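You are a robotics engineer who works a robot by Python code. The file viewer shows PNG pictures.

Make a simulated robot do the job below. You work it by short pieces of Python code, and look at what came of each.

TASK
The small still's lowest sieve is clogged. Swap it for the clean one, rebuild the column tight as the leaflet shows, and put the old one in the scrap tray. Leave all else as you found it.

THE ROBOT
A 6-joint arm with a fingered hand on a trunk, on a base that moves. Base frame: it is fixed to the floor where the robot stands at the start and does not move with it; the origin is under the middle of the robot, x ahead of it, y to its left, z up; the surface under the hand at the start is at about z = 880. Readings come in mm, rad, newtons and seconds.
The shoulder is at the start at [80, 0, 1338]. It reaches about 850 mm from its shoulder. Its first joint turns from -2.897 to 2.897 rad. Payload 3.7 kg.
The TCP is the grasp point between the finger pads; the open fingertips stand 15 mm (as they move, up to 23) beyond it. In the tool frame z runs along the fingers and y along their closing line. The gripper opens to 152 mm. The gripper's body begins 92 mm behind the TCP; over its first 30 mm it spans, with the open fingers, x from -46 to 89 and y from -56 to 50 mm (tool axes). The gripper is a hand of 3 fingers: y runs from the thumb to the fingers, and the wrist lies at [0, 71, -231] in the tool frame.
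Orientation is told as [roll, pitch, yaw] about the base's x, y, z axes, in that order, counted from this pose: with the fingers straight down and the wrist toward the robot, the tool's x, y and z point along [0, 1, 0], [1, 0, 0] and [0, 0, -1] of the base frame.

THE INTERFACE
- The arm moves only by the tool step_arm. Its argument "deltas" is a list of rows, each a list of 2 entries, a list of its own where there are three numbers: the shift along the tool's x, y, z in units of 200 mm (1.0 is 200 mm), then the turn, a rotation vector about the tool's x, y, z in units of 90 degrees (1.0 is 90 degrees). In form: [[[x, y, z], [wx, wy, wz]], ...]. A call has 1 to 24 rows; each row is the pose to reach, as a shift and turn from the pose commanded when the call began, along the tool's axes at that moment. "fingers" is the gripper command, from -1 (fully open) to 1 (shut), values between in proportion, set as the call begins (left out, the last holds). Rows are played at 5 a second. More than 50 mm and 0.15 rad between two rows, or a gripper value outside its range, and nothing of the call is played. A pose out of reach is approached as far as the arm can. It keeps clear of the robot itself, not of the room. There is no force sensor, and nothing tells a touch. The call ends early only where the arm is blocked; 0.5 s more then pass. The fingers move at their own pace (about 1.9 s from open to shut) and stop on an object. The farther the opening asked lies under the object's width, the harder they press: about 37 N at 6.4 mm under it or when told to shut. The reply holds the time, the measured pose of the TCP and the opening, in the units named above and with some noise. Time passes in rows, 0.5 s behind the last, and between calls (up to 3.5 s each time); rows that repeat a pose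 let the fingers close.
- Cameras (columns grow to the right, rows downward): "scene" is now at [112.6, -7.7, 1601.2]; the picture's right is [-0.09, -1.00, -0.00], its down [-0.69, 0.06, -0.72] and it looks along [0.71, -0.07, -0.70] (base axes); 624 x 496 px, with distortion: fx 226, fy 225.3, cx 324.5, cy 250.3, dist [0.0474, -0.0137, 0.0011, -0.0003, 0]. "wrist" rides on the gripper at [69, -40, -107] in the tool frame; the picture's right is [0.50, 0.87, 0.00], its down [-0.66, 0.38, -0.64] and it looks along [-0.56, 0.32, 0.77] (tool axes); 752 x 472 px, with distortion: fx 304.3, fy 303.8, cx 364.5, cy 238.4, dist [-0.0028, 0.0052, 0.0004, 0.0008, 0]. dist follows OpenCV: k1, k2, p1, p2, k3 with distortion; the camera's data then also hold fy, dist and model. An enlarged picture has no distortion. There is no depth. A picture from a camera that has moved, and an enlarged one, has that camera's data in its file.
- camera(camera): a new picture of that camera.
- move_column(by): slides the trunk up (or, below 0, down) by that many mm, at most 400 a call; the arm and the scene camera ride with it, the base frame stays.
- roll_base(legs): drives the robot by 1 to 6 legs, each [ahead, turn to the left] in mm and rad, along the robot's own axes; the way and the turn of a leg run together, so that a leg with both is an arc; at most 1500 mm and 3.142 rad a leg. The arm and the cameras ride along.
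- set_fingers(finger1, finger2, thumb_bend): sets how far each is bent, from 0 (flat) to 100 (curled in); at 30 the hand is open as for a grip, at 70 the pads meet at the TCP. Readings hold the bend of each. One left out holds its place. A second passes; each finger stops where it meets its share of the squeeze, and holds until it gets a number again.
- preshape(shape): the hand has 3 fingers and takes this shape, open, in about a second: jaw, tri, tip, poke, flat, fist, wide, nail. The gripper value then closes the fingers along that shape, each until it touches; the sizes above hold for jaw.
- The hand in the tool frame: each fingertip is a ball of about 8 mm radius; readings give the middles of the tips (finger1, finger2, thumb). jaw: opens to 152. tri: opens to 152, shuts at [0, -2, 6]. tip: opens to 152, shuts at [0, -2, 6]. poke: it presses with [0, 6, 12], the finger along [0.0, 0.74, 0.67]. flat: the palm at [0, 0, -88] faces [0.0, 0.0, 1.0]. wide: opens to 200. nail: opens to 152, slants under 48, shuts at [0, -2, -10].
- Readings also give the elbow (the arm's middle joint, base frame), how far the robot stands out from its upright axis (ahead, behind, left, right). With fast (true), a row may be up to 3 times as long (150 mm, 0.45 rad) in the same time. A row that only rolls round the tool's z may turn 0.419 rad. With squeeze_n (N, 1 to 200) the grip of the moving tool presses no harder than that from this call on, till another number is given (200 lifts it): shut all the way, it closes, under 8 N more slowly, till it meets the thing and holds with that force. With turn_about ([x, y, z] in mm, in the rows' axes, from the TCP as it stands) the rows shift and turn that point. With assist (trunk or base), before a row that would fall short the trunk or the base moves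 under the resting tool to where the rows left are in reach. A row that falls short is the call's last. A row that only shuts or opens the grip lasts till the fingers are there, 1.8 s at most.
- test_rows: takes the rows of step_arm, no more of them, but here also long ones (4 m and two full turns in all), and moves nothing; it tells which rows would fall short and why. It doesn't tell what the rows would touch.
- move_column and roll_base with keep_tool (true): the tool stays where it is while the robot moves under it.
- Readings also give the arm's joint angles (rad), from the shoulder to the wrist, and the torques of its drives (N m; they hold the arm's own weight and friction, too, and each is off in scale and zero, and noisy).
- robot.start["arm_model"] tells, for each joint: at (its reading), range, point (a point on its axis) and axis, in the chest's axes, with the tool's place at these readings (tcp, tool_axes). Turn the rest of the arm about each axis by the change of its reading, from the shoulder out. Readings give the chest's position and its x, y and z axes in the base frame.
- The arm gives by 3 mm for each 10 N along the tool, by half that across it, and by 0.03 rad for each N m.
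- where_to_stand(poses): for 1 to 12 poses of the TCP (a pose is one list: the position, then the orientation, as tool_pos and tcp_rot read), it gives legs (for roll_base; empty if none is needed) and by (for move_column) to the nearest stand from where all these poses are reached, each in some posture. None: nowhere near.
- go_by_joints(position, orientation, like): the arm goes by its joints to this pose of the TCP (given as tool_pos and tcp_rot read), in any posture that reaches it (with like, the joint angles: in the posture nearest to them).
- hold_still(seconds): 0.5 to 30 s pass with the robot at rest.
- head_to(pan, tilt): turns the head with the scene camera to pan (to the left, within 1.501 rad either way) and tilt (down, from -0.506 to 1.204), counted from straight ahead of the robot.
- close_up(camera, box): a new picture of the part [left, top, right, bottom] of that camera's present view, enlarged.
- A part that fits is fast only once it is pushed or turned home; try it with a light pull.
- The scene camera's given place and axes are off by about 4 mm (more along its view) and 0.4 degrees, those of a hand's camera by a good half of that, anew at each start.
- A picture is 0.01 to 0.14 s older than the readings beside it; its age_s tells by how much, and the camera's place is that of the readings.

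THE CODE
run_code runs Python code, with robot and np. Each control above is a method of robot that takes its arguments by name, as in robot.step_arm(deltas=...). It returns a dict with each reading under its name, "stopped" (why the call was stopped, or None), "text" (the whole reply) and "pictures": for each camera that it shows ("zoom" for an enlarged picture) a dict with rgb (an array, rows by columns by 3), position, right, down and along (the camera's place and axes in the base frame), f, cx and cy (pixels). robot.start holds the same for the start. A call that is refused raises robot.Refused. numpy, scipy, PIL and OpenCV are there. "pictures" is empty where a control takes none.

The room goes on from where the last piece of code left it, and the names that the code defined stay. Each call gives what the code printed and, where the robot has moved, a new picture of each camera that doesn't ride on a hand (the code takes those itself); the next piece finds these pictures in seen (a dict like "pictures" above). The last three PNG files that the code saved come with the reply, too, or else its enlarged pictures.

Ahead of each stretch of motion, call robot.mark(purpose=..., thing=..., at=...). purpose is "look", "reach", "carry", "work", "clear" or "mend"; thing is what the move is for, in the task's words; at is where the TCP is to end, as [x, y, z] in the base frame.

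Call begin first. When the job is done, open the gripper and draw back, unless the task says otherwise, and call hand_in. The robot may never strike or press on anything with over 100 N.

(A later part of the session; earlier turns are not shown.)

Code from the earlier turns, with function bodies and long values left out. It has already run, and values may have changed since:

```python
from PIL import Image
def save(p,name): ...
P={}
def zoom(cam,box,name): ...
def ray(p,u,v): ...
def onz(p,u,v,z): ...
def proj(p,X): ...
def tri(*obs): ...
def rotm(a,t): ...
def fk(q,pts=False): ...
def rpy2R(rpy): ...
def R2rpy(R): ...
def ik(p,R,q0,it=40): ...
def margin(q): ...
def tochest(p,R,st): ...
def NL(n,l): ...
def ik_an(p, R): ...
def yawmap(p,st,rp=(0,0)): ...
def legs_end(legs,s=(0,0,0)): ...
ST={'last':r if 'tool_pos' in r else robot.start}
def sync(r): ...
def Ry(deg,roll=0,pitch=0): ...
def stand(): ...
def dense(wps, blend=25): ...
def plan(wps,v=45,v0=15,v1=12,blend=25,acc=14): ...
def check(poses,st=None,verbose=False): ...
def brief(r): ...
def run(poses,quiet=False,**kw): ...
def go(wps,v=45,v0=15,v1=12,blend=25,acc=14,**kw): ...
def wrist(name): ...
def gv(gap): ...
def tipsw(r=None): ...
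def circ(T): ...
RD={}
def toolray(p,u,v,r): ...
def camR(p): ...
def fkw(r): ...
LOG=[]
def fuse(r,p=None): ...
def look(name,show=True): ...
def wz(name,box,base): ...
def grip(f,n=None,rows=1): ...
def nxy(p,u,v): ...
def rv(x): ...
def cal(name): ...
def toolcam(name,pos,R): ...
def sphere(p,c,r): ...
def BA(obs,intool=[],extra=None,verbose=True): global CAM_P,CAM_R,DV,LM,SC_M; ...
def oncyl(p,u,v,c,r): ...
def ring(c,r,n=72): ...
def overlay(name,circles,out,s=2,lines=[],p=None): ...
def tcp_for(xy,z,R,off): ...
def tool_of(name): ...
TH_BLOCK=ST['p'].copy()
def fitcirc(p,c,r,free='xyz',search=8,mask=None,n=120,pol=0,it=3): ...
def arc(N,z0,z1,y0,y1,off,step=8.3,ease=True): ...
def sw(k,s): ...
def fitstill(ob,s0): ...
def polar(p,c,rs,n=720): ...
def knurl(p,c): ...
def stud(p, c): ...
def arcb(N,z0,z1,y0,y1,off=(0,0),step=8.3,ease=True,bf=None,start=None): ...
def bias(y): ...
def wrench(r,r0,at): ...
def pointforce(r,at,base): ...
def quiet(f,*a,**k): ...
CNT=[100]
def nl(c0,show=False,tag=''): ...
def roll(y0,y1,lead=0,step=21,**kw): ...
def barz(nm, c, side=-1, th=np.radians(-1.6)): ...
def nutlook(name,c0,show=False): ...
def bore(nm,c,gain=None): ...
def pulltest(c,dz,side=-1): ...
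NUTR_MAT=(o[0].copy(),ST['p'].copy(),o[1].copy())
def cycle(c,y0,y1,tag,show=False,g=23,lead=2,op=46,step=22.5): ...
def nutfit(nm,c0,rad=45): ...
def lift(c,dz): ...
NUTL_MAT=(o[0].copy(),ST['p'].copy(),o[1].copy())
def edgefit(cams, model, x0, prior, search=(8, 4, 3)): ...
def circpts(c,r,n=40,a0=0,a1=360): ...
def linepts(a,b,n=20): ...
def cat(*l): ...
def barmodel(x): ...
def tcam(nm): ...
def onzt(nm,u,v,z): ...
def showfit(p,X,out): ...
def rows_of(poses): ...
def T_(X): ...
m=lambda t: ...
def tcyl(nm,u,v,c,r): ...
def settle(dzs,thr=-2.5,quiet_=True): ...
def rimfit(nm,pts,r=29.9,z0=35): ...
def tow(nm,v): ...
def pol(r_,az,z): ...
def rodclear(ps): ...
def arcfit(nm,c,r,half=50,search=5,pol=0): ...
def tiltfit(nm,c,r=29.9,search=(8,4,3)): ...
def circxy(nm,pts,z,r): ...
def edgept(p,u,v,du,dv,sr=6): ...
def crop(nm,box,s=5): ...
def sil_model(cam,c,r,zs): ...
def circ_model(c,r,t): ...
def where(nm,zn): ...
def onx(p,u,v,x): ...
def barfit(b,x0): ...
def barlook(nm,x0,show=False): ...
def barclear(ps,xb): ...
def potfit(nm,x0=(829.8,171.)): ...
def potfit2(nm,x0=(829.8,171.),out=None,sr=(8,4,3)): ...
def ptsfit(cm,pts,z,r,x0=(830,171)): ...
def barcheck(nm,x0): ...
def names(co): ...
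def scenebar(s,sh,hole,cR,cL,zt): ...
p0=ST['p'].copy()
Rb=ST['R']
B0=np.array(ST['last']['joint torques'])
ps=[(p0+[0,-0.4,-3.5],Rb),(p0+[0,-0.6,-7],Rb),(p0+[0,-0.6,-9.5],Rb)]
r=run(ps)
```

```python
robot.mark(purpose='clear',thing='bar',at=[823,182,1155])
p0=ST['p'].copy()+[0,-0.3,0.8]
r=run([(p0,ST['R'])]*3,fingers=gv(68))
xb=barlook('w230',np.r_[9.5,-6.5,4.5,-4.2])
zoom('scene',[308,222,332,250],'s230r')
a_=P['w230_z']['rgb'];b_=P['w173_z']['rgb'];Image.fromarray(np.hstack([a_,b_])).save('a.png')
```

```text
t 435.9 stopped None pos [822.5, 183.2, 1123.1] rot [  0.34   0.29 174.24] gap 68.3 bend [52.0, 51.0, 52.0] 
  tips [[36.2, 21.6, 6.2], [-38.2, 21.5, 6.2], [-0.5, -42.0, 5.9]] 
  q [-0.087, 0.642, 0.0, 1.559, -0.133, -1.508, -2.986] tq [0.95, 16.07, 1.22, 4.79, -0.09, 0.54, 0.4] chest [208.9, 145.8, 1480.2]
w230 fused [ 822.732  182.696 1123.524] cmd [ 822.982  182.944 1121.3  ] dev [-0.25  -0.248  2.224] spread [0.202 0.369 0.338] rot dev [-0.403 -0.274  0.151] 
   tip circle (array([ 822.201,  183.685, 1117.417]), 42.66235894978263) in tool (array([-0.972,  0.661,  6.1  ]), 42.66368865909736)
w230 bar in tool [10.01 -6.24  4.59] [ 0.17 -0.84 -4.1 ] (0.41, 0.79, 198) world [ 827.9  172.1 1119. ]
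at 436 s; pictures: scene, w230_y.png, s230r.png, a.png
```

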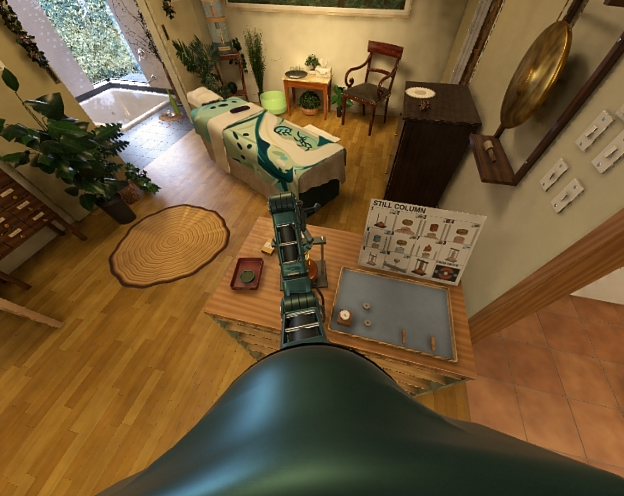

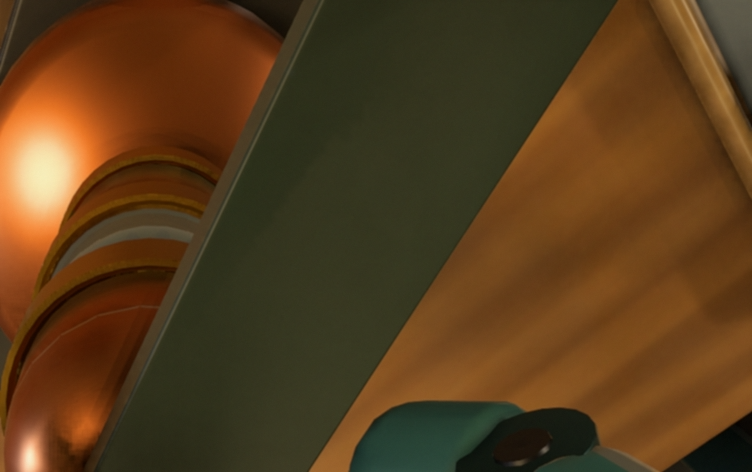

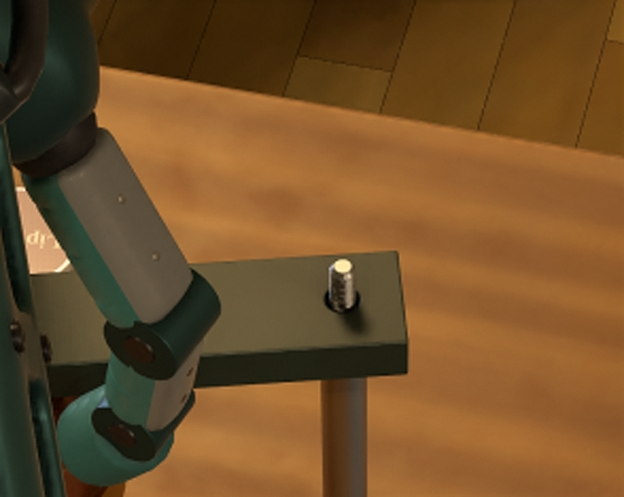

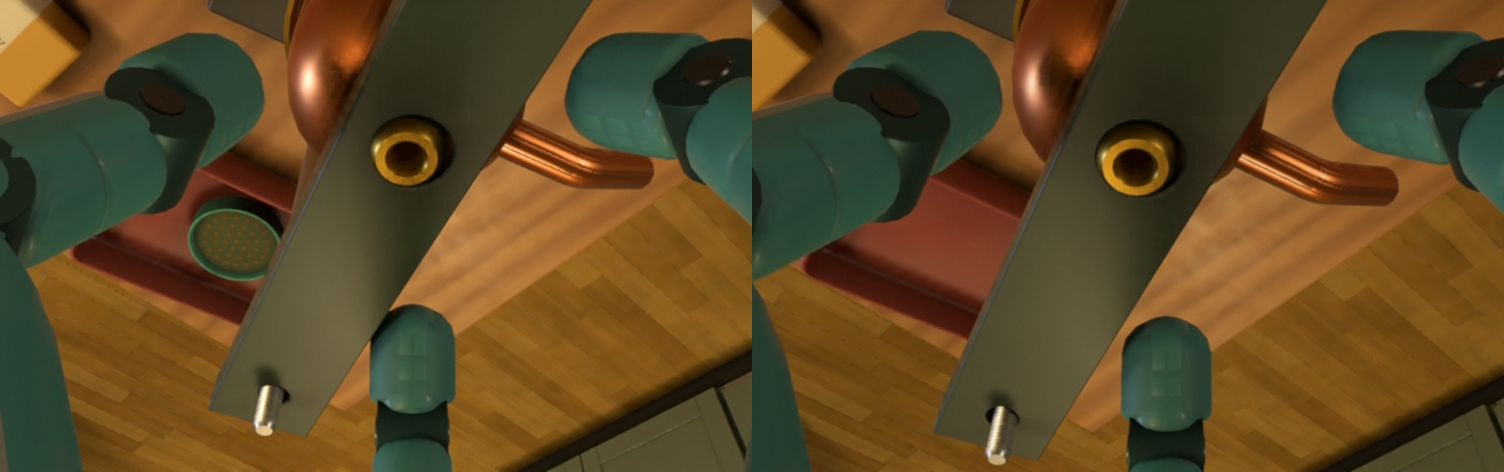

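```python
print(NUTR_MAT,NUTL_MAT,TH_BLOCK)
for nm in LOG:
    p=P[nm]
    if 100<RD[nm]['t']<282 or RD[nm]['t']<100 and p['tp'][2]>1100: print(nm,p['tp'].round(1),p['cmd'][0].round(1),round(np.degrees(R2rpy(p['tR']))[2],1),RD[nm]['finger_gap'],RD[nm]['t'],RD[nm]['joint torques'][6])
```

```text
(array([590.125, -56.33 , 896.631]), array([589.286, -54.468, 903.   ]), array([-0.004, -0.901,  7.911])) (array([656.47 , -65.943, 896.938]), array([654.008, -66.135, 900.782]), array([-0.731,  0.044,  5.241])) [613.6  30.8 935.6]
w3 [ 830.5  174.2 1138.3] [ 831.5  171.5 1140.5] 124.9 56.8 18.3 0.41
w4 [ 830.6  174.1 1138. ] [ 831.5  171.5 1140.5] 124.9 32.0 19.9 0.34
w5 [ 831.8  175.2 1191.7] [ 831.   174.3 1192. ] 124.9 32.5 21.4 0.29
w10 [ 832.6   89.6 1154.3] [ 832.   89. 1152.] 82.4 43.4 31.1 0.43
w11 [ 830.9   86.  1135.3] [ 831.5   88.3 1133. ] 82.6 22.9 33.8 0.78
w12 [ 837.7   92.  1138.9] [ 833.8   86.8 1133.5] 159.3 20.7 36.4 -0.72
w13 [ 833.    87.2 1138.1] [ 832.    87.6 1135.5] 160.0 45.3 37.3 0.36
w14 [ 828.5   88.9 1133.5] [ 827.7   88.8 1132. ] 82.1 44.0 40.0 0.32
w15 [ 827.4   88.4 1134.1] [ 826.5   89.  1132.9] 82.3 25.9 41.3 0.49
w16 [ 831.9   83.7 1135.2] [ 826.8   89.  1132.7] 105.8 24.4 42.8 -0.46
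w17 [ 827.4   89.4 1133.2] [ 826.8   89.  1132.7] 107.0 38.4 44.0 0.31
w18 [ 828.8   90.1 1136.1] [ 826.8   89.  1132.7] 106.8 20.0 45.1 -0.16
w19 [ 833.6   87.2 1139.4] [ 833.3   87.3 1138.8] 128.4 25.5 46.4 -0.67
w20 [ 832.4   87.7 1135.4] [ 827.3   90.1 1133.1] 128.9 48.1 47.9 -0.35
w21 [ 833.4   89.8 1136.2] [ 827.3   90.1 1133.1] 129.1 44.7 48.4 -0.7
w22 [ 827.8   88.5 1143.4] [ 826.8   89.6 1141.1] 129.5 42.8 49.7 0.31
w23 [ 828.1   90.1 1137.2] [ 826.8   89.6 1132.6] 129.5 35.5 51.7 0.24
w24 [ 826.4   90.  1141.1] [ 826.7   89.  1138.8] 81.8 35.1 53.6 0.26
w25 [ 826.4   89.4 1140.5] [ 826.7   89.  1138.8] 82.0 25.1 54.9 0.42
w26 [ 825.8   89.4 1140.1] [ 826.8   89.  1138.4] 119.8 24.9 56.6 0.52
w101 [ 826.8   89.2 1139.8] [ 826.2   89.2 1137.2] 162.2 25.6 58.5 0.52
w102 [ 827.    89.  1139.8] [ 826.2   89.2 1137.2] 77.8 34.7 60.8 0.3
w103 [ 826.5   89.7 1138.6] [ 826.2   89.2 1137.2] 162.3 26.5 63.5 0.44
w104 [ 827.2   89.1 1137.8] [ 826.2   89.2 1137.2] 162.2 24.9 68.3 0.45
w105 [ 825.7   90.8 1137.7] [ 826.2   89.2 1137.2] 162.4 26.9 73.8 0.15
w106 [ 826.3   89.6 1139. ] [ 826.2   89.2 1137.2] 162.3 25.9 78.2 0.34
w107 [ 826.2   88.9 1138.8] [ 826.2   89.2 1137.2] 162.2 24.8 83.0 0.48
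w108 [ 826.2   88.7 1139.1] [ 826.2   89.2 1137.2] 162.2 24.2 87.6 0.52
w109 [ 826.2   88.7 1139.1] [ 826.2   89.2 1137.2] 162.2 24.2 87.6 0.52
w110 [ 826.4   88.6 1139.5] [ 826.2   89.2 1139.2] 161.9 24.4 88.3 0.57
w111 [ 826.5   89.1 1141.3] [ 826.2   89.2 1139.2] 162.4 26.4 93.5 0.52
w112 [ 826.4   89.  1140.5] [ 826.2   89.2 1139.2] 162.2 28.4 98.4 0.62
w113 [ 824.7   90.4 1139.5] [ 826.2   89.2 1139.2] 162.5 27.6 102.5 0.27
w114 [ 825.8   88.7 1139.7] [ 826.2   89.2 1139.2] 162.4 29.6 107.2 0.68
w115 [ 825.5   89.5 1140.9] [ 826.2   89.2 1139.2] 162.6 31.8 111.6 0.4
w116 [ 825.2   89.5 1140.8] [ 826.2   89.2 1140.5] 162.6 31.8 112.0 0.39
w117 [ 825.1   89.7 1140.6] [ 826.2   89.2 1138.5] 162.3 31.6 116.5 0.46
w118 [ 823.9   91.5 1139.5] [ 826.2   89.2 1138.5] 162.0 32.6 120.5 0.15
w119 [ 823.8   91.4 1139.1] [ 826.2   89.2 1138.5] 161.7 31.6 124.6 0.26
w120 [ 823.9   91.7 1140. ] [ 825.2   90.2 1142. ] 161.8 31.7 125.5 0.11
w121 [ 825.6   89.4 1141.5] [ 826.    89.6 1139.4] 162.2 35.5 126.8 0.34
w122 [ 827.4   89.4 1141.4] [ 826.    89.6 1139.4] 77.9 35.7 128.1 0.16
w123 [ 825.6   89.9 1139.9] [ 826.    89.6 1139.4] 78.3 31.0 128.9 0.44
w124 [ 825.9   88.7 1140.7] [ 826.    89.6 1139.4] 162.3 29.5 130.2 0.4
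w125 [ 826.9   89.7 1140.6] [ 826.    89.6 1139.4] 161.9 52.2 131.6 0.4
w126 [ 826.2   88.4 1140.2] [ 826.    89.6 1139.4] 162.6 28.9 135.7 0.54
w127 [ 825.7   88.9 1140.8] [ 826.    89.6 1139.4] 162.5 26.2 141.1 0.6
w128 [ 826.4   88.7 1140.8] [ 826.    89.6 1139.4] 162.2 26.6 146.5 0.7
w129 [ 825.6   90.1 1140.5] [ 826.    89.6 1139.4] 162.5 28.4 152.0 0.45
w130 [ 826.1   89.4 1141.7] [ 826.    89.6 1139.4] 162.5 27.2 157.5 0.36
w131 [ 826.    89.6 1142.6] [ 826.    89.6 1141.4] 162.3 26.6 158.2 0.45
w132 [ 826.3   88.5 1145.4] [ 826.    89.6 1144.4] 162.3 26.6 158.9 0.32
w133 [589.7 -55.4 913.8] [589.3 -54.5 914. ] 115.1 26.8 162.6 0.49
w134 [589.7 -55.5 904.3] [589.3 -54.5 903. ] 115.1 26.8 163.5 0.37
w135 [589.7 -55.5 904.5] [589.3 -54.5 903. ] 115.1 46.6 165.0 0.41
w136 [ 831.7  253.2 1154.2] [ 831.   252.8 1154. ] 96.0 47.3 168.6 0.38
w137 [ 831.8  252.1 1138.5] [ 831.2  253.  1138.3] 91.1 47.3 169.5 0.35
w138 [ 832.   252.6 1138.7] [ 831.2  253.  1138.3] 91.2 26.2 171.7 0.43
w139 [ 831.1  252.7 1139.2] [ 831.2  253.  1138.3] 128.8 26.2 173.1 0.58
w140 [ 831.   252.6 1139.1] [ 831.2  253.  1138.3] 178.6 26.0 174.1 0.62
w141 [ 829.8  253.4 1140. ] [ 831.2  253.  1138.3] 178.2 25.2 179.8 0.61
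w142 [ 831.3  252.7 1140. ] [ 831.2  253.  1138.3] 178.2 28.5 185.3 0.59
w143 [ 829.9  252.5 1140.1] [ 831.2  253.  1138.3] 178.1 27.7 190.4 0.46
w144 [ 830.5  252.8 1140.8] [ 831.2  253.  1138.3] 178.3 28.2 195.8 0.57
w145 [ 831.   253.9 1139. ] [ 831.5  253.  1137.3] 178.5 25.4 201.4 0.73
w146 [ 830.9  252.8 1138.7] [ 831.5  253.  1137.3] 178.3 25.6 207.1 0.46
w147 [ 830.4  253.5 1138.4] [ 831.5  253.  1137.3] 178.3 26.2 212.9 0.37
w148 [ 831.   252.8 1138.6] [ 831.5  253.  1137.3] 178.4 28.8 218.0 0.38
w149 [ 830.3  253.5 1138.5] [ 831.5  253.  1137.3] 178.5 26.7 223.2 0.36
w150 [ 831.   253.2 1137.8] [ 831.5  253.  1137.3] 178.2 28.4 228.6 0.51
w151 [ 831.2  253.  1138. ] [ 831.5  253.  1137.3] 178.2 27.4 233.8 0.42
w152 [ 831.9  253.4 1138.5] [ 831.5  253.  1137.3] 178.4 24.9 238.9 0.34
w153 [ 830.9  253.9 1138.4] [ 831.5  253.  1137.3] 178.5 29.2 244.6 0.47
w154 [ 830.9  253.5 1140.3] [ 831.5  253.  1139.3] 178.1 26.6 251.3 0.52
w155 [ 830.6  252.8 1140.8] [ 831.5  253.  1143.3] 177.9 26.3 252.0 0.47
w156 [ 830.6  253.4 1140.6] [ 831.5  253.  1139.7] 178.3 29.1 257.2 0.34
w157 [ 831.   252.5 1140.8] [ 831.5  253.  1139.7] 178.2 28.3 262.5 0.4
w158 [ 830.7  252.9 1140.6] [ 831.5  253.  1143.7] 178.0 28.5 263.2 0.35
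w159 [ 831.   252.2 1142.4] [ 831.5  253.  1140.4] 178.3 26.7 268.9 0.53
w160 [ 832.   253.  1143.3] [ 831.5  253.  1140.4] 178.4 25.9 274.6 0.54
w161 [ 831.5  253.2 1145.1] [ 831.5  253.  1143.9] 178.3 25.7 275.2 0.56
w162 [ 831.5  254.7 1149.2] [ 831.5  253.  1147.9] 178.1 25.9 276.0 0.36
w163 [655.7 -67.6 903.2] [654.  -66.1 901.6] 125.1 25.6 280.0 0.37
w164 [655.9 -66.4 902.2] [654.  -66.1 900.8] 125.2 44.2 281.5 0.29
at 436 s; pictures: none, as the robot has not moved
```

```python
p0=ST['p'].copy();Rn=Ry(118)
wps=[((p0[0]-0.5,p0[1],1153),Ry(173)),((765,140,1152),Ry(160)),((640,-15,1010),Ry(128)),((591,-53,945),Rn),((589.3,-55,918),Rn)]
ps=plan(wps,v=47,v0=10,v1=8,blend=22,acc=14);print(len(ps),check(ps),rodclear(ps))
for p_,R_ in ps[:6]: print(p_.round(0),round(np.degrees(R2rpy(R_))[2],1))
assert check(ps)>0.008
r=run(ps[:3],quiet=True) if False else None
# the fingers stay wide until they are above the bar: gv(52) still clears its sides
robot.mark(purpose='reach',thing='right nut',at=[589.5,-55.5,902])
r=run(ps,fingers=gv(62))
CNT[0]=300
o=nl(np.array([590.1,-56.3,896.6]),True,'hover')
```

```text
14 0.022 24.4
[ 823.  183. 1130.] 173.7
[ 820.  181. 1149.] 173.0
[ 796.  164. 1153.] 167.1
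[ 765.  139. 1148.] 159.8
[ 742.  112. 1126.] 154.2
[ 720.   85. 1101.] 148.6
t 439.1 stopped None pos [592.4, -55.6, 917.4] rot [ -0.11   0.34 117.97] gap 62.4 bend [54.0, 54.0, 53.0] 
  tips [[33.9, 19.3, 6.5], [-33.4, 19.5, 7.0], [-0.7, -39.1, 6.4]] 
  q [0.485, 0.01, 0.0, 1.73, -0.412, -1.162, -2.482] tq [0.76, 7.94, 1.25, 5.15, -0.49, 0.48, 0.42] chest [208.9, 145.7, 1480.3]
hover w301 yaw 118.0 nut [590.6 -56.5 896.6] tool [ 2.1  0.1 21.8] ph 11.82 stud 1.5 gap 62.4 dev [ 3.1 -0.6  0.4] tq 7.94 [0.48, 0.42] t 439.1
at 439 s; pictures: scene, w301_z.png
```

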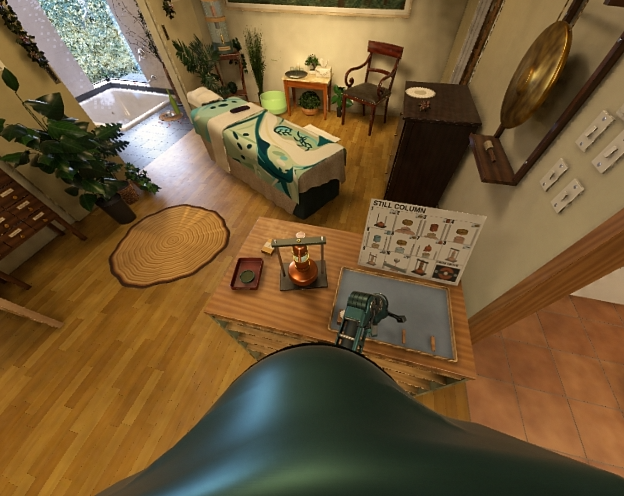

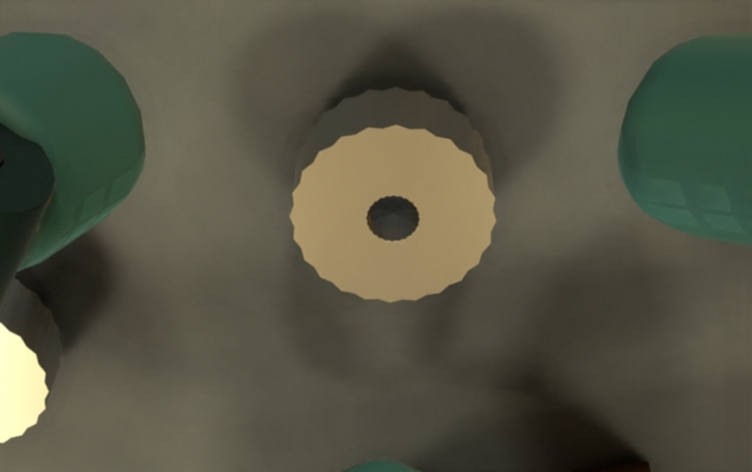

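```python
zoom('scene',[268,222,338,296],'s301')
p0=ST['p'].copy();q=p0+[-1.4,-1.0,-16.3]
r=run([(np.r_[q[:2],912],Rn),(np.r_[q[:2],905],Rn),(q,Rn)],fingers=gv(42),quiet=True)
o=nl(np.array([590.5,-56.5,896.6]),False,'down')
if np.hypot(*o[1][:2])<2.2 and 4.3<o[1][2]<6.8:
    r=grip(gv(23),20,rows=3);o=nl(np.array([590.5,-56.5,896.6]),True,'grip')
```

```text
down w302 yaw 118.0 nut [590.6 -56.7 897. ] tool [-1.9  0.6  6.1] ph 11.8 stud 7.08 gap 41.4 dev [ 1.2 -2.1  1.3] tq 8.78 [0.44, 0.38] t 440.2
t 441.5 stopped None pos [589.1, -59.2, 902.5] rot [ -0.11   0.34 117.97] gap 27.0 bend [66.0, 66.0, 63.0] 
  tips [[15.3, 9.3, 3.9], [-15.1, 10.3, 3.7], [-0.4, -18.6, 4.9]] 
  q [0.496, 0.005, 0.0, 1.676, -0.415, -1.103, -2.468] tq [0.58, 8.38, 1.17, 5.7, -0.4, 0.45, 0.34] chest [208.9, 145.7, 1480.2]
grip w303 yaw 118.0 nut [589.6 -58.8 898.4] tool [ 0.1 -0.7  4.4] ph 12.13 stud 7.19 gap 27.0 dev [ 1.5 -2.2  1.1] tq 8.38 [0.45, 0.34] t 441.5
at 442 s; pictures: scene, s301.png, w303_z.png
```

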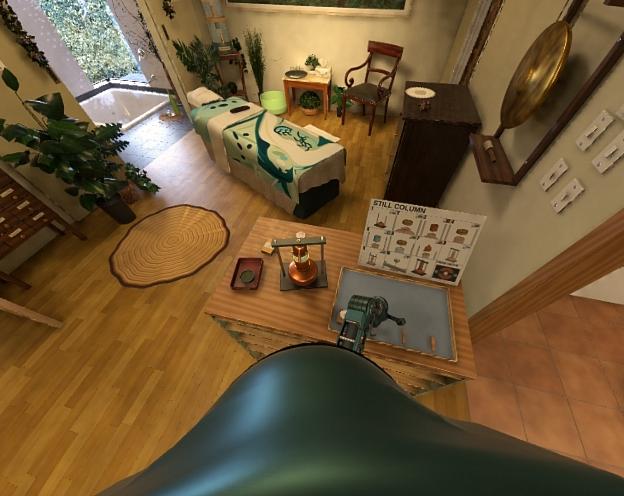

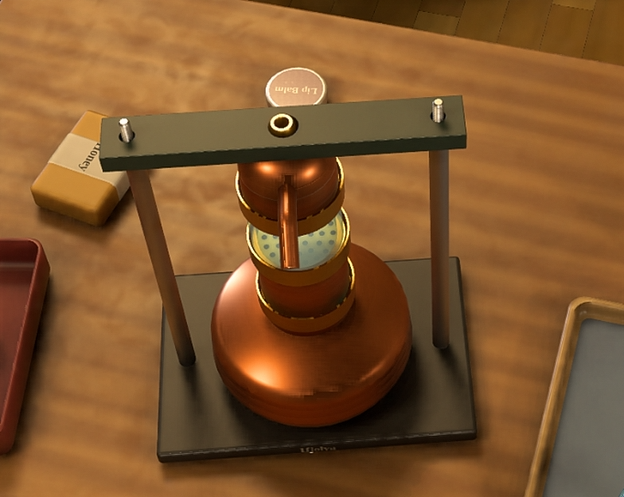

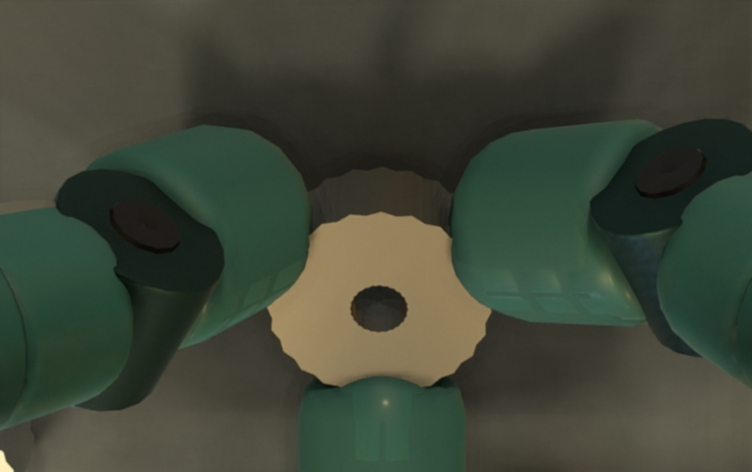

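```python
p0=ST['p'].copy();Rs=Ry(161.5)
wps=[((p0[0]+1,p0[1]+1,940),Ry(119)),((670,0,1050),Ry(136)),((775,68,1160),Ry(156)),((820,87,1159),Ry(161)),((826.3,89.2,1152),Rs)]
ps=plan(wps,v=47,v0=10,v1=6,blend=25,acc=13);print(len(ps),check(ps))
for p_,R_ in ps[-6:]: print(p_.round(0),round(np.degrees(R2rpy(R_))[2],1),check([(p_,R_)]))
assert check(ps)>0.008
robot.mark(purpose='carry',thing='right nut',at=[827,89,1142])
r=run(ps)
o=nl(np.array([827.5,89.1,1149]),True,'hover')
save(P[f'w{CNT[0]}'],'a.png');zoom('scene',[308,222,332,250],'s304r');None
```

```text
13 0.05
[ 727.   37. 1109.] 146.8 0.142
[ 754.   54. 1138.] 151.9 0.097
[ 782.   71. 1158.] 156.7 0.063
[ 808.   82. 1159.] 159.7 0.053
[ 823.   88. 1156.] 161.2 0.05
[ 826.   89. 1152.] 161.5 0.051
t 444.5 stopped None pos [829.3, 89.4, 1154.7] rot [  0.     0.34 161.46] gap 27.0 bend [66.0, 66.0, 63.0] 
  tips [[15.3, 9.3, 3.9], [-15.2, 7.8, 4.7], [-0.4, -18.6, 4.9]] 
  q [0.08, 0.71, 0.0, 1.559, -0.162, -1.581, -2.95] tq [0.29, 16.9, 1.46, 5.09, -0.17, 0.75, 0.38] chest [209.0, 145.6, 1480.3]
hover w304 yaw 161.5 nut [ 829.3   89.2 1150.8] tool [ 0.  -0.8  4.7] ph 9.25 stud 6.97 gap 27.0 dev [2.3 0.3 3.5] tq 16.9 [0.75, 0.38] t 444.5
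at 444 s; pictures: scene, w304_z.png, a.png, s304r.png
```

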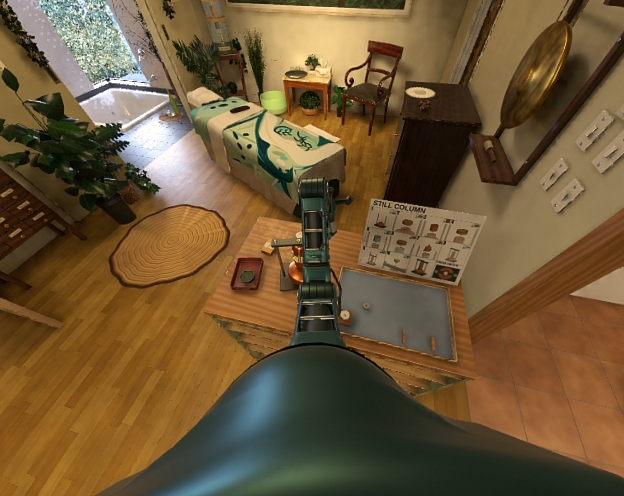

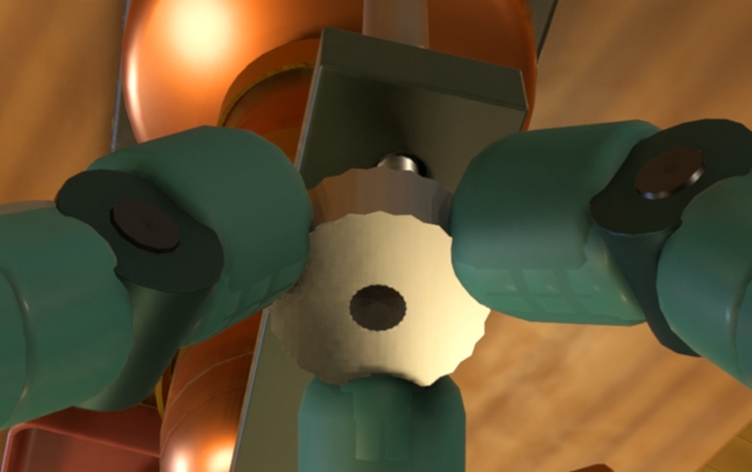

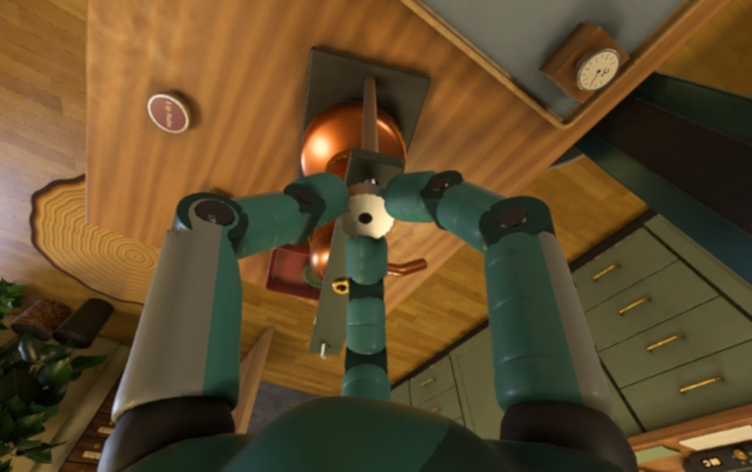

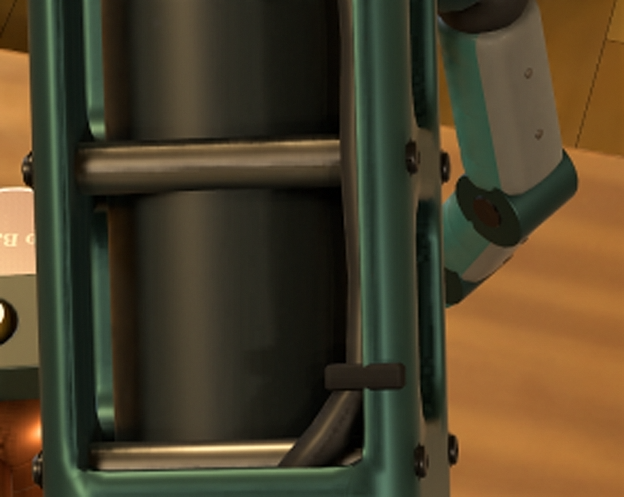

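```python
def endmodel(x):
    # x: hole centre xyz, heading of the bar's outward direction
    X,T=cat(linepts([13.9,-11,0],[13.9,11,0],16),linepts([-4,14.08,0],[11,14.08,0],14),linepts([0,-14.08,0],[11,-14.08,0],10),linepts([13.9,-11,-10.3],[13.9,11,-10.3],12))
    Rm=rv([0,0,x[3]]);return X@Rm.T+x[:3],T@Rm.T
cz=cal('w304_z')
for z in (1117,1118,1119,1120):
    A_,B_=onz(cz,316,67,z),onz(cz,525,111,z);u_=(B_-A_)/np.linalg.norm(B_-A_);n_=np.array([-u_[1],u_[0],0]);n_*=np.sign(n_[1])
    print(z,np.linalg.norm(B_-A_).round(2),((A_+B_)/2+13.9*n_).round(2))
xe=edgefit([cz],endmodel,np.array([827.5,89,1118.5,np.radians(-91.6)]),np.array([5,5,2,.01]),search=(12,6,3));print(xe,np.degrees(xe[0][3]))
showfit(cz,np.r_[endmodel(xe[0])[0],circ_model(xe[0][:3],3.84,np.linspace(0,360,30))[0]],'a.png')
xr=edgefit([cz,cal('w304')],lambda x:sil_model(cz,x,5.4,np.linspace(930,1085,40)),np.array([827.5,89.]),np.array([2,2.]),search=(8,4,2));print('rod',xr)
print('nut',o[0], 'cam',cz['position'])
```

```text
1117 28.23 [ 826.33   91.45 1117.  ]
1118 28.04 [ 826.46   90.98 1118.  ]
1119 27.84 [ 826.58   90.52 1119.  ]
1120 27.65 [ 826.71   90.05 1120.  ]
(array([ 826.947,   87.306, 1123.939,   -1.599]), 0.21, 0.93, 27) -91.62557128402315
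rod (array([828.797,  83.122]), 0.24, 0.98, 84)
nut [ 829.32    89.208 1150.827] cam [ 844.546    9.324 1262.211]
at 444 s; pictures: a.png
```

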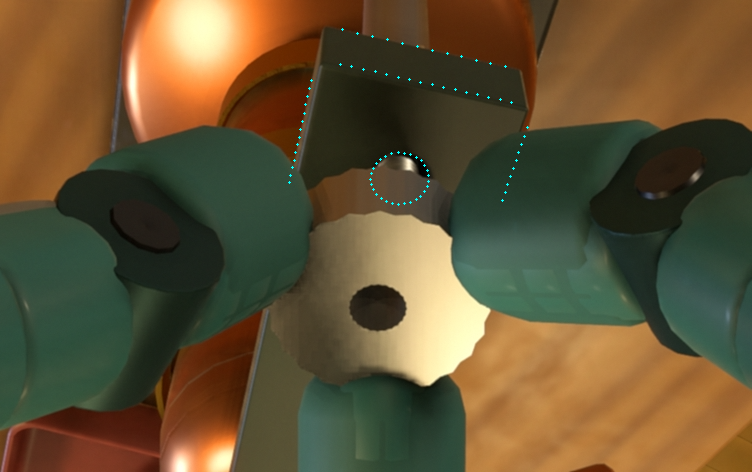

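```python
for nm in ('w131','w132'):
    cz=cal(nm+'_z');c_=fitcirc(cz,np.r_[P[nm]['tp']+P[nm]['tR']@[0,-0.9,7.9]],3.28,'xy',search=8,pol=1)[0];o_=fitcirc(cz,c_[:3],12.76,'xyz',search=6);print(nm,c_,o_)
    print('rod',edgefit([cz,cal(nm)],lambda x:sil_model(cz,x,5.4,np.linspace(930,1085,40)),np.array([827.,89.]),np.array([.5,.5]),search=(8,4,2)))
cz=cal('w304_z');print('rod',edgefit([cz,cal('w304')],lambda x:sil_model(cz,x,5.4,np.linspace(930,1085,40)),np.array([827.,89.]),np.array([.5,.5]),search=(8,4,2)))
save(P['w132_z'],'a.png');save(P['w131_z'],'b.png')
```

```text
w131 [ 826.593   89.526 1134.681    3.28 ] (array([ 826.104,   89.456, 1136.076,   12.76 ]), 1.61, 0.11)
rod (array([826.527,  87.178]), 0.51, 0.98, 91)
w132 [ 827.204   88.306 1137.465    3.28 ] (array([ 827.387,   90.073, 1136.329,   12.76 ]), 0.78, 0.12)
rod (array([827.139,  85.435]), 0.48, 0.99, 90)
rod (array([828.585,  83.771]), 0.3, 1.0, 85)
at 444 s; pictures: a.png, b.png
```

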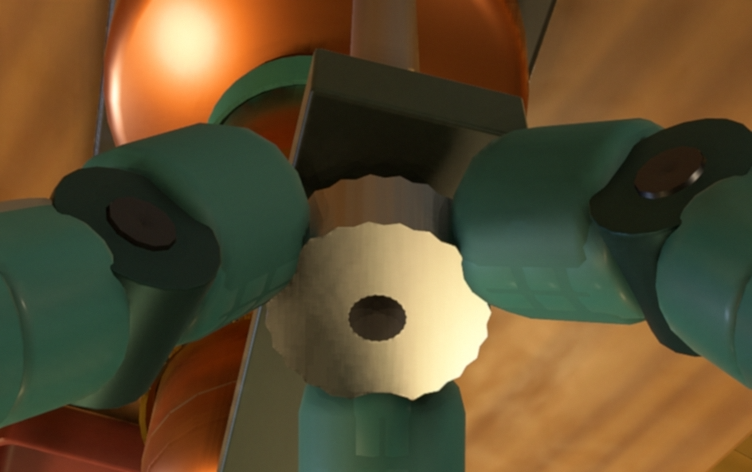

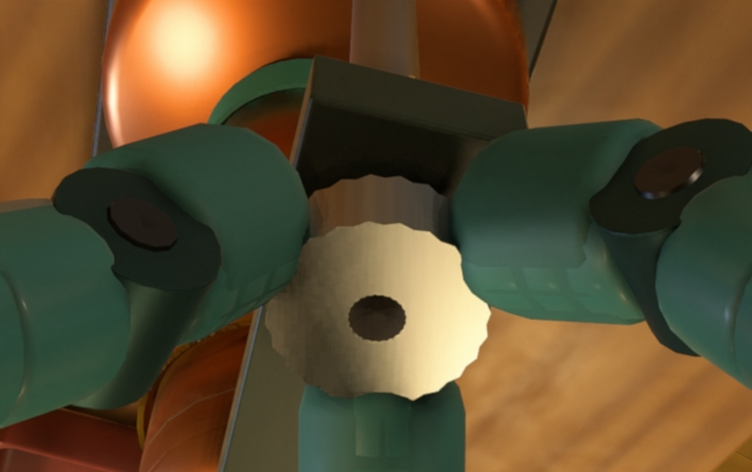

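```python
def holefrom(nm,a,b,z=1118.3):
    cz=cal(nm+'_z');A_,B_=onz(cz,*a,z),onz(cz,*b,z);u_=(B_-A_)/np.linalg.norm(B_-A_);n_=np.array([-u_[1],u_[0],0]);n_*=np.sign(171-A_[1])*np.sign(n_[1]);return np.linalg.norm(B_-A_).round(2),((A_+B_)/2+13.9*n_).round(2)
for nm,a,b in (('w131',(308,100),(528,143)),('w132',(310,92),(528,135))):
    c_=quiet(nutlook,'wtmp',np.array([826.,89,1138]),False) if False else None
    cz=cal(nm+'_z');z0=P[nm]['tp'][2]-4.3
    c_=fitcirc(cz,onz(cz,377,318,z0),3.28,'xy',search=6,pol=1)[0];o_=fitcirc(cz,c_[:3],12.76,'xyz',search=6);c_=fitcirc(cz,o_[0][:3],3.28,'xy',search=5,pol=1)[0]
    print(nm,'nut',c_[:3].round(2),o_[1:],(P[nm]['tR'].T@(c_[:3]-P[nm]['tp'])).round(1),'hole',holefrom(nm,a,b))
print('now nut',o[0].round(2),holefrom('w304',(316,67),(525,111)))
```

```text
w131 nut [ 826.75   89.56 1139.65] (0.97, 0.62) [-0.2 -0.8  2.9] hole (np.float64(27.27), array([ 824.64,   89.06, 1118.3 ]))
w132 nut [ 827.01   88.76 1142.01] (0.91, 0.59) [-0.4 -0.6  3.4] hole (np.float64(27.47), array([ 824.77,   88.26, 1118.3 ]))
now nut [ 829.32   89.21 1150.83] (np.float64(27.98), array([ 826.49,   90.84, 1118.3 ]))
at 444 s; pictures: none, as the robot has not moved
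```

```python
p0=ST['p'].copy();B0=np.array(ST['last']['joint torques'])
r=run([(p0+[-0.8,0.6,-2],Rs),(p0+[-0.9,0.7,-5],Rs),(p0+[-0.9,0.7,-7.5],Rs)],quiet=True);print('F',pointforce(r,tipsw().mean(0),B0)[0].round(1))
o=nl(np.array([827.5,89.8,1142.5]),True,'on')
```

```text
F [-0.2 -0.1 -0.8]
on w305 yaw 161.3 nut [ 827.6   89.4 1143.2] tool [ 0.  -0.8  4.6] ph 9.7 stud 7.33 gap 27.0 dev [ 1.4 -0.2  3.3] tq 15.96 [0.63, 0.42] t 445.5
at 445 s; pictures: scene, w305_z.png
```

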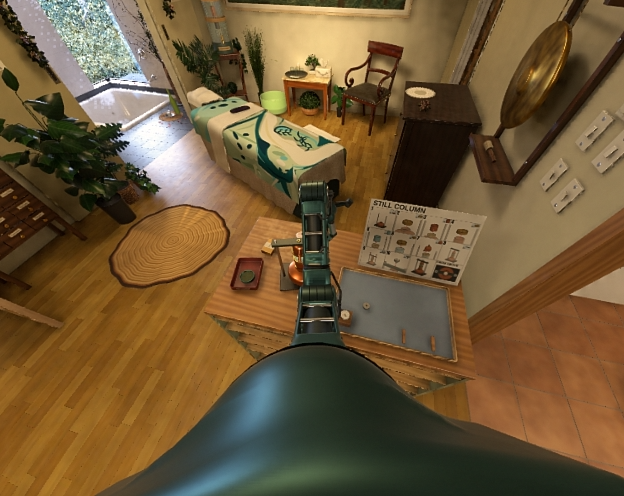

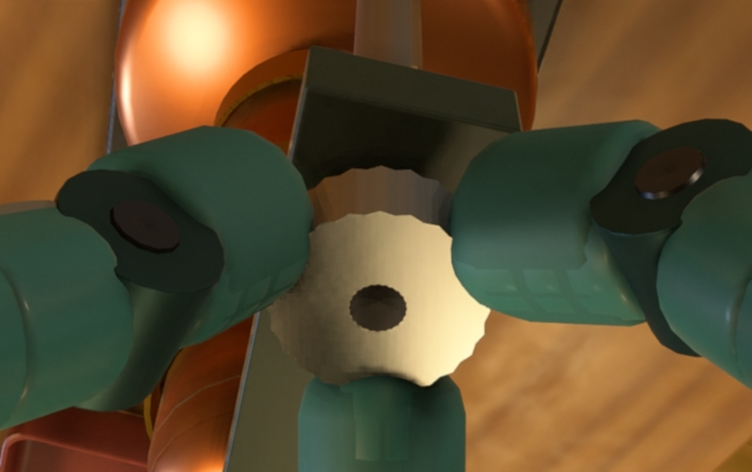

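```python
p0=ST['p'].copy();B0=np.array(ST['last']['joint torques'])
r=run([(p0+[-0.2,0.2,-3],Rs),(p0+[-0.2,0.2,-5.5],Rs),(p0+[-0.2,0.2,-7],Rs)],quiet=True);print('F',pointforce(r,tipsw().mean(0),B0)[0].round(1))
o=nl(np.array([827.4,89.6,1137.5]),True,'on')
```

```text
F [-2.1  1.6 -2.9]
on w306 yaw 161.4 nut [ 826.7   89.6 1137.5] tool [-0.2 -0.7  4.5] ph 10.3 stud 7.25 gap 27.0 dev [ 0.7 -0.4  4.5] tq 14.1 [-0.12, 0.5] t 446.6
at 447 s; pictures: scene, w306_z.png
```

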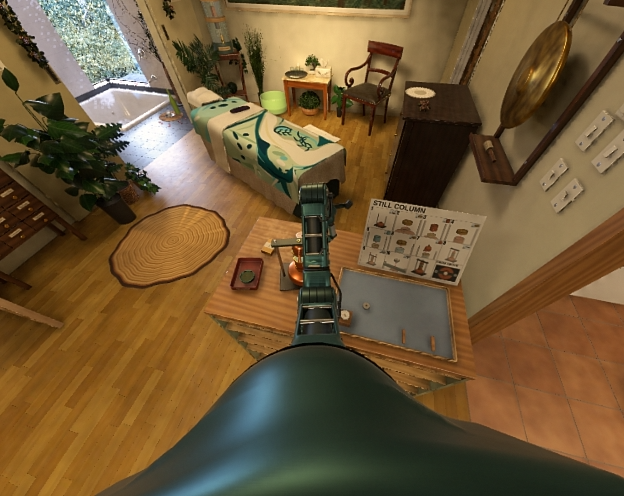

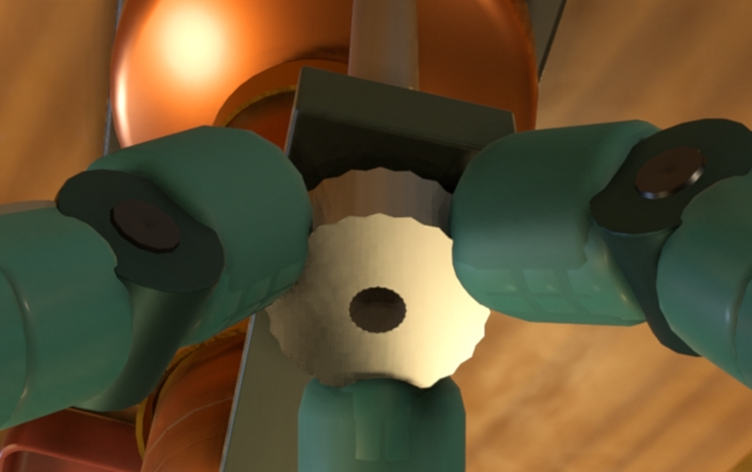

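```python
def roll2(y0,y1,lead=0,step=22.5,shift=(0,0,0),**kw):
    sh=ST['R'].T@np.array(shift,float)/200
    n=int(np.ceil(abs(y1-y0)/step));ys=[y0]*lead+list(np.linspace(y0,y1,n+1)[1:])
    assert lead>0 or not np.any(shift)
    rows=[[[float(a) for a in sh],[0,0,float(-(y-y0)/90)]] for y in ys]
    r=robot.step_arm(deltas=rows,**kw);ST['last']=r;ST['R']=Ry(y1);ST['p']=ST['p']+shift
    if r['stopped'] or abs((np.degrees(r['tcp_rot'][2])-y1+180)%360-180)>4: print('!!',r['text']);raise RuntimeError('roll fell short')
    return r
print(ST['p'],check([(np.array([826,89.6,1137.8]),Ry(a)) for a in (79,162)]))
robot.mark(purpose='work',thing='right nut',at=[827,89.5,1139])
r=roll2(161.5,79,lead=1,step=15,shift=[0.7,-0.4,0])
cR=np.array([827.2,89.5,1137.3]);o=nl(cR,True,'s1')
```

```text
[ 825.2   90.1 1137.5] 0.014
s1 w307 yaw 78.9 nut [ 827.9   88.5 1137.3] tool [-0.3 -0.5  4.1] ph 3.97 stud 6.57 gap 27.0 dev [ 1.7 -0.6  4. ] tq 16.03 [-0.41, 0.29] t 448.5
at 448 s; pictures: scene, w307_z.png
```

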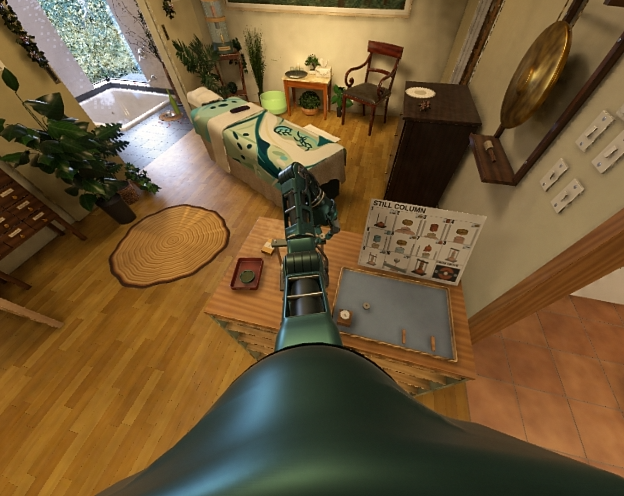

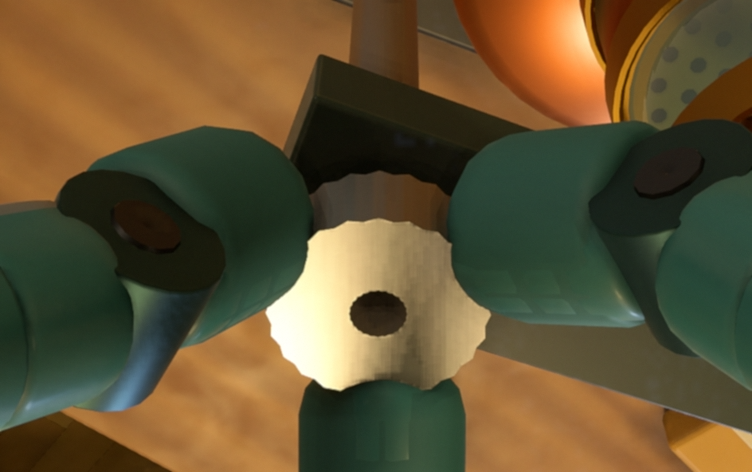

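```python
def cyc(c,y0,y1,tag,show=False,g=23,op=46,shift=(0,0,0),step=22.5,lead=2,lead2=4):
    r=roll2(y1,y0,lead=lead,fingers=gv(op),step=step,shift=shift);ro=circ(np.array(r['fingertips']))[1];tq0=r['joint torques'][6]
    if ro<26: raise RuntimeError(f'fingers did not open: {ro}')
    zo=fuse(r)[0][2]
    r=roll2(y0,y1,lead=lead2,fingers=gv(g),step=step);o=nl(c,show,tag=tag);print('     open r %.1f z %.1f tq7 open %.2f'%(ro,zo,tq0),[t[2] for t in r['fingertips']]);return o
o=cyc(cR,161.5,79,'s2',shift=[0,0.3,0.7])
o=cyc(cR,161.5,79,'s3')
o=cyc(cR,161.5,79,'s4',True)
```

```text
s2 w308 yaw 78.8 nut [ 827.7   89.  1137.2] tool [-0.4 -0.1  3.4] ph 9.76 stud 4.79 gap 23.9 dev [ 1.4 -0.9  2.5] tq 19.58 [-0.14, 0.38] t 453.9
     open r 30.5 z 1141.3 tq7 open 0.40 [5.8, 4.6, 6.8]
s3 w309 yaw 79.2 nut [ 828.    88.9 1136.9] tool [-0.6 -0.   2.6] ph 8.01 stud 6.42 gap 24.5 dev [ 1.5 -0.9  1.3] tq 19.85 [0.01, 0.45] t 459.5
     open r 30.6 z 1139.9 tq7 open 0.29 [5.4, 5.1, 5.7]
s4 w310 yaw 79.0 nut [ 827.9   88.  1136.4] tool [-1.2 -0.1  3.2] ph 2.5 stud 6.9 gap 28.3 dev [ 0.8 -1.6  1.4] tq 21.34 [-0.21, 0.21] t 465.7
     open r 30.7 z 1140.7 tq7 open 0.36 [4.8, 4.2, 3.1]
at 466 s; pictures: scene, w310_z.png
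```

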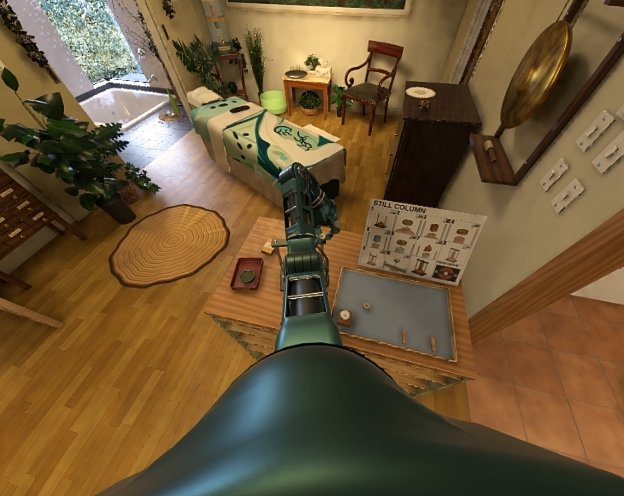

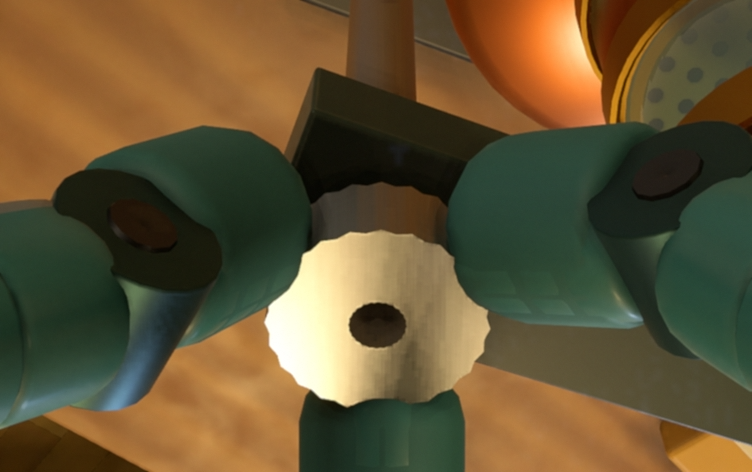

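```python
NC={'w306':[826.7,89.6,1137.5],'w307':[827.9,88.5,1137.3],'w308':[827.7,89,1137.2],'w309':[828,88.9,1136.9],'w310':[827.9,88,1136.4]}
Image.fromarray(np.hstack([bore(k+'_z',np.array(v)) for k,v in NC.items()])).save('a.png')
for k,v in NC.items():
    print(k,RD[k]['joint torques'])
```

```text
w306 [0.25, 14.1, 0.96, 3.82, 0.19, -0.12, 0.5]
w307 [1.52, 16.03, 1.51, 3.32, -0.19, -0.41, 0.29]
w308 [0.76, 19.58, 1.45, 4.23, -0.36, -0.14, 0.38]
w309 [0.91, 19.85, 1.24, 4.84, -0.73, 0.01, 0.45]
w310 [0.89, 21.34, 1.02, 5.78, -1.0, -0.21, 0.21]
at 466 s; pictures: a.png
```

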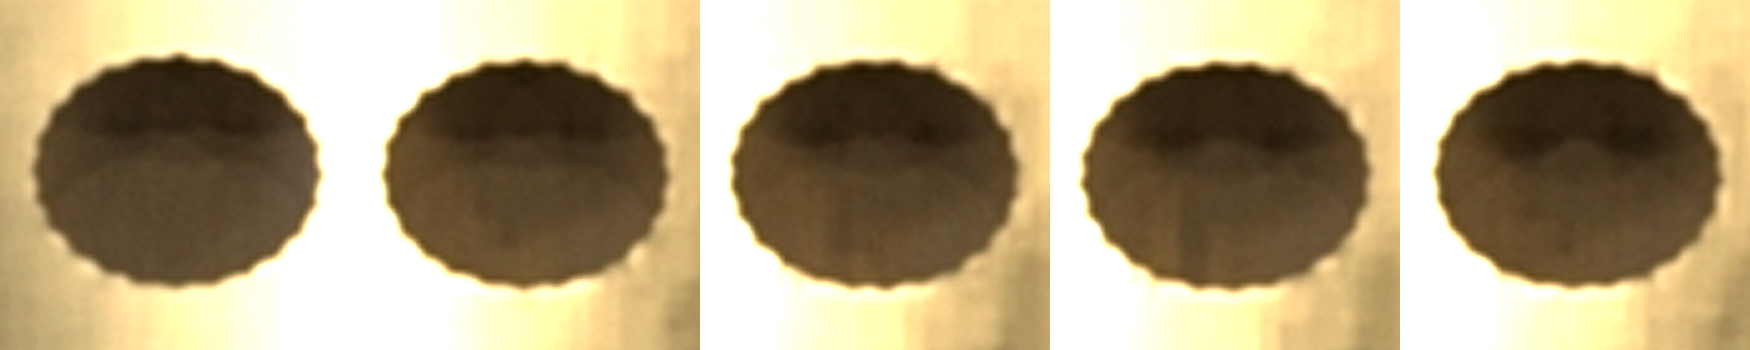

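```python
def runstrokes(c,y0,y1,n,k0,**kw):
    out=[]
    for k in range(n):
        o=cyc(c,y0,y1,f's{k0+k}',show=(k==n-1),**(kw if k==0 else {k_:v_ for k_,v_ in kw.items() if k_!='shift'}));c=np.r_[c[:2],o[0][2]-0.2];out.append((f'w{CNT[0]}',o[0]))
        r=ST['last'];dv=P[f'w{CNT[0]}']['tp']-ST['p']
        if abs(r['joint torques'][6]-0.35)>0.33 or np.hypot(*dv[:2])>3.3: print('stop: stiff or off');break
    Image.fromarray(np.hstack([bore(k+'_z',v) for k,v in out])).save('bores.png');return c
cR=runstrokes(np.array([827.7,88.7,1136.3]),161.5,79,6,5,shift=[0.4,-0.3,0.3])
```

```text
s5 w311 yaw 79.0 nut [ 827.    88.8 1135.4] tool [-1.2  0.7  4.7] ph 8.72 stud 4.64 gap 27.0 dev [-0.6 -1.3  1.5] tq 17.98 [-0.27, 0.26] t 471.9
     open r 31.4 z 1141.1 tq7 open 0.38 [4.1, 4.1, 4.2]
s6 w312 yaw 79.0 nut [ 827.3   88.6 1135.6] tool [-0.4  0.6  3.9] ph 11.54 stud 6.16 gap 26.7 dev [ 0.5 -1.6  1.1] tq 21.92 [0.43, 0.53] t 477.3
     open r 31.4 z 1140.7 tq7 open 0.37 [3.3, 4.3, 3.9]
s7 w313 yaw 79.1 nut [ 827.8   88.7 1135.7] tool [-0.6 -0.1  5.3] ph 10.4 stud 5.07 gap 24.3 dev [ 0.9 -0.8  2.5] tq 20.96 [0.08, 0.41] t 483.6
     open r 31.2 z 1140.9 tq7 open 0.31 [6.0, 6.6, 4.9]
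s8 w314 yaw 79.0 nut [ 827.5   88.5 1134.5] tool [-0.4  0.2  5.2] ph 3.9 stud 5.23 gap 25.5 dev [ 0.8 -1.4  1.2] tq 19.95 [0.6, 0.65] t 490.8
     open r 31.1 z 1139.4 tq7 open 0.45 [5.1, 4.8, 4.4]
s9 w315 yaw 79.0 nut [ 828.1   88.6 1136. ] tool [-0.7 -0.1  5.1] ph 8.57 stud 4.86 gap 29.6 dev [ 1.1 -0.9  2.6] tq 19.77 [0.15, 0.29] t 497.1
     open r 31.1 z 1139.8 tq7 open 0.37 [4.9, 4.0, 3.7]
s10 w316 yaw 78.8 nut [ 828.1   89.2 1135.3] tool [-0.1  0.4  4.6] ph 12.45 stud 4.59 gap 25.7 dev [ 1.5 -0.8  1.4] tq 18.3 [-0.31, 0.27] t 502.7
     open r 30.9 z 1140.4 tq7 open 0.40 [6.4, 5.1, 3.9]
at 503 s; pictures: scene, w316_z.png
```

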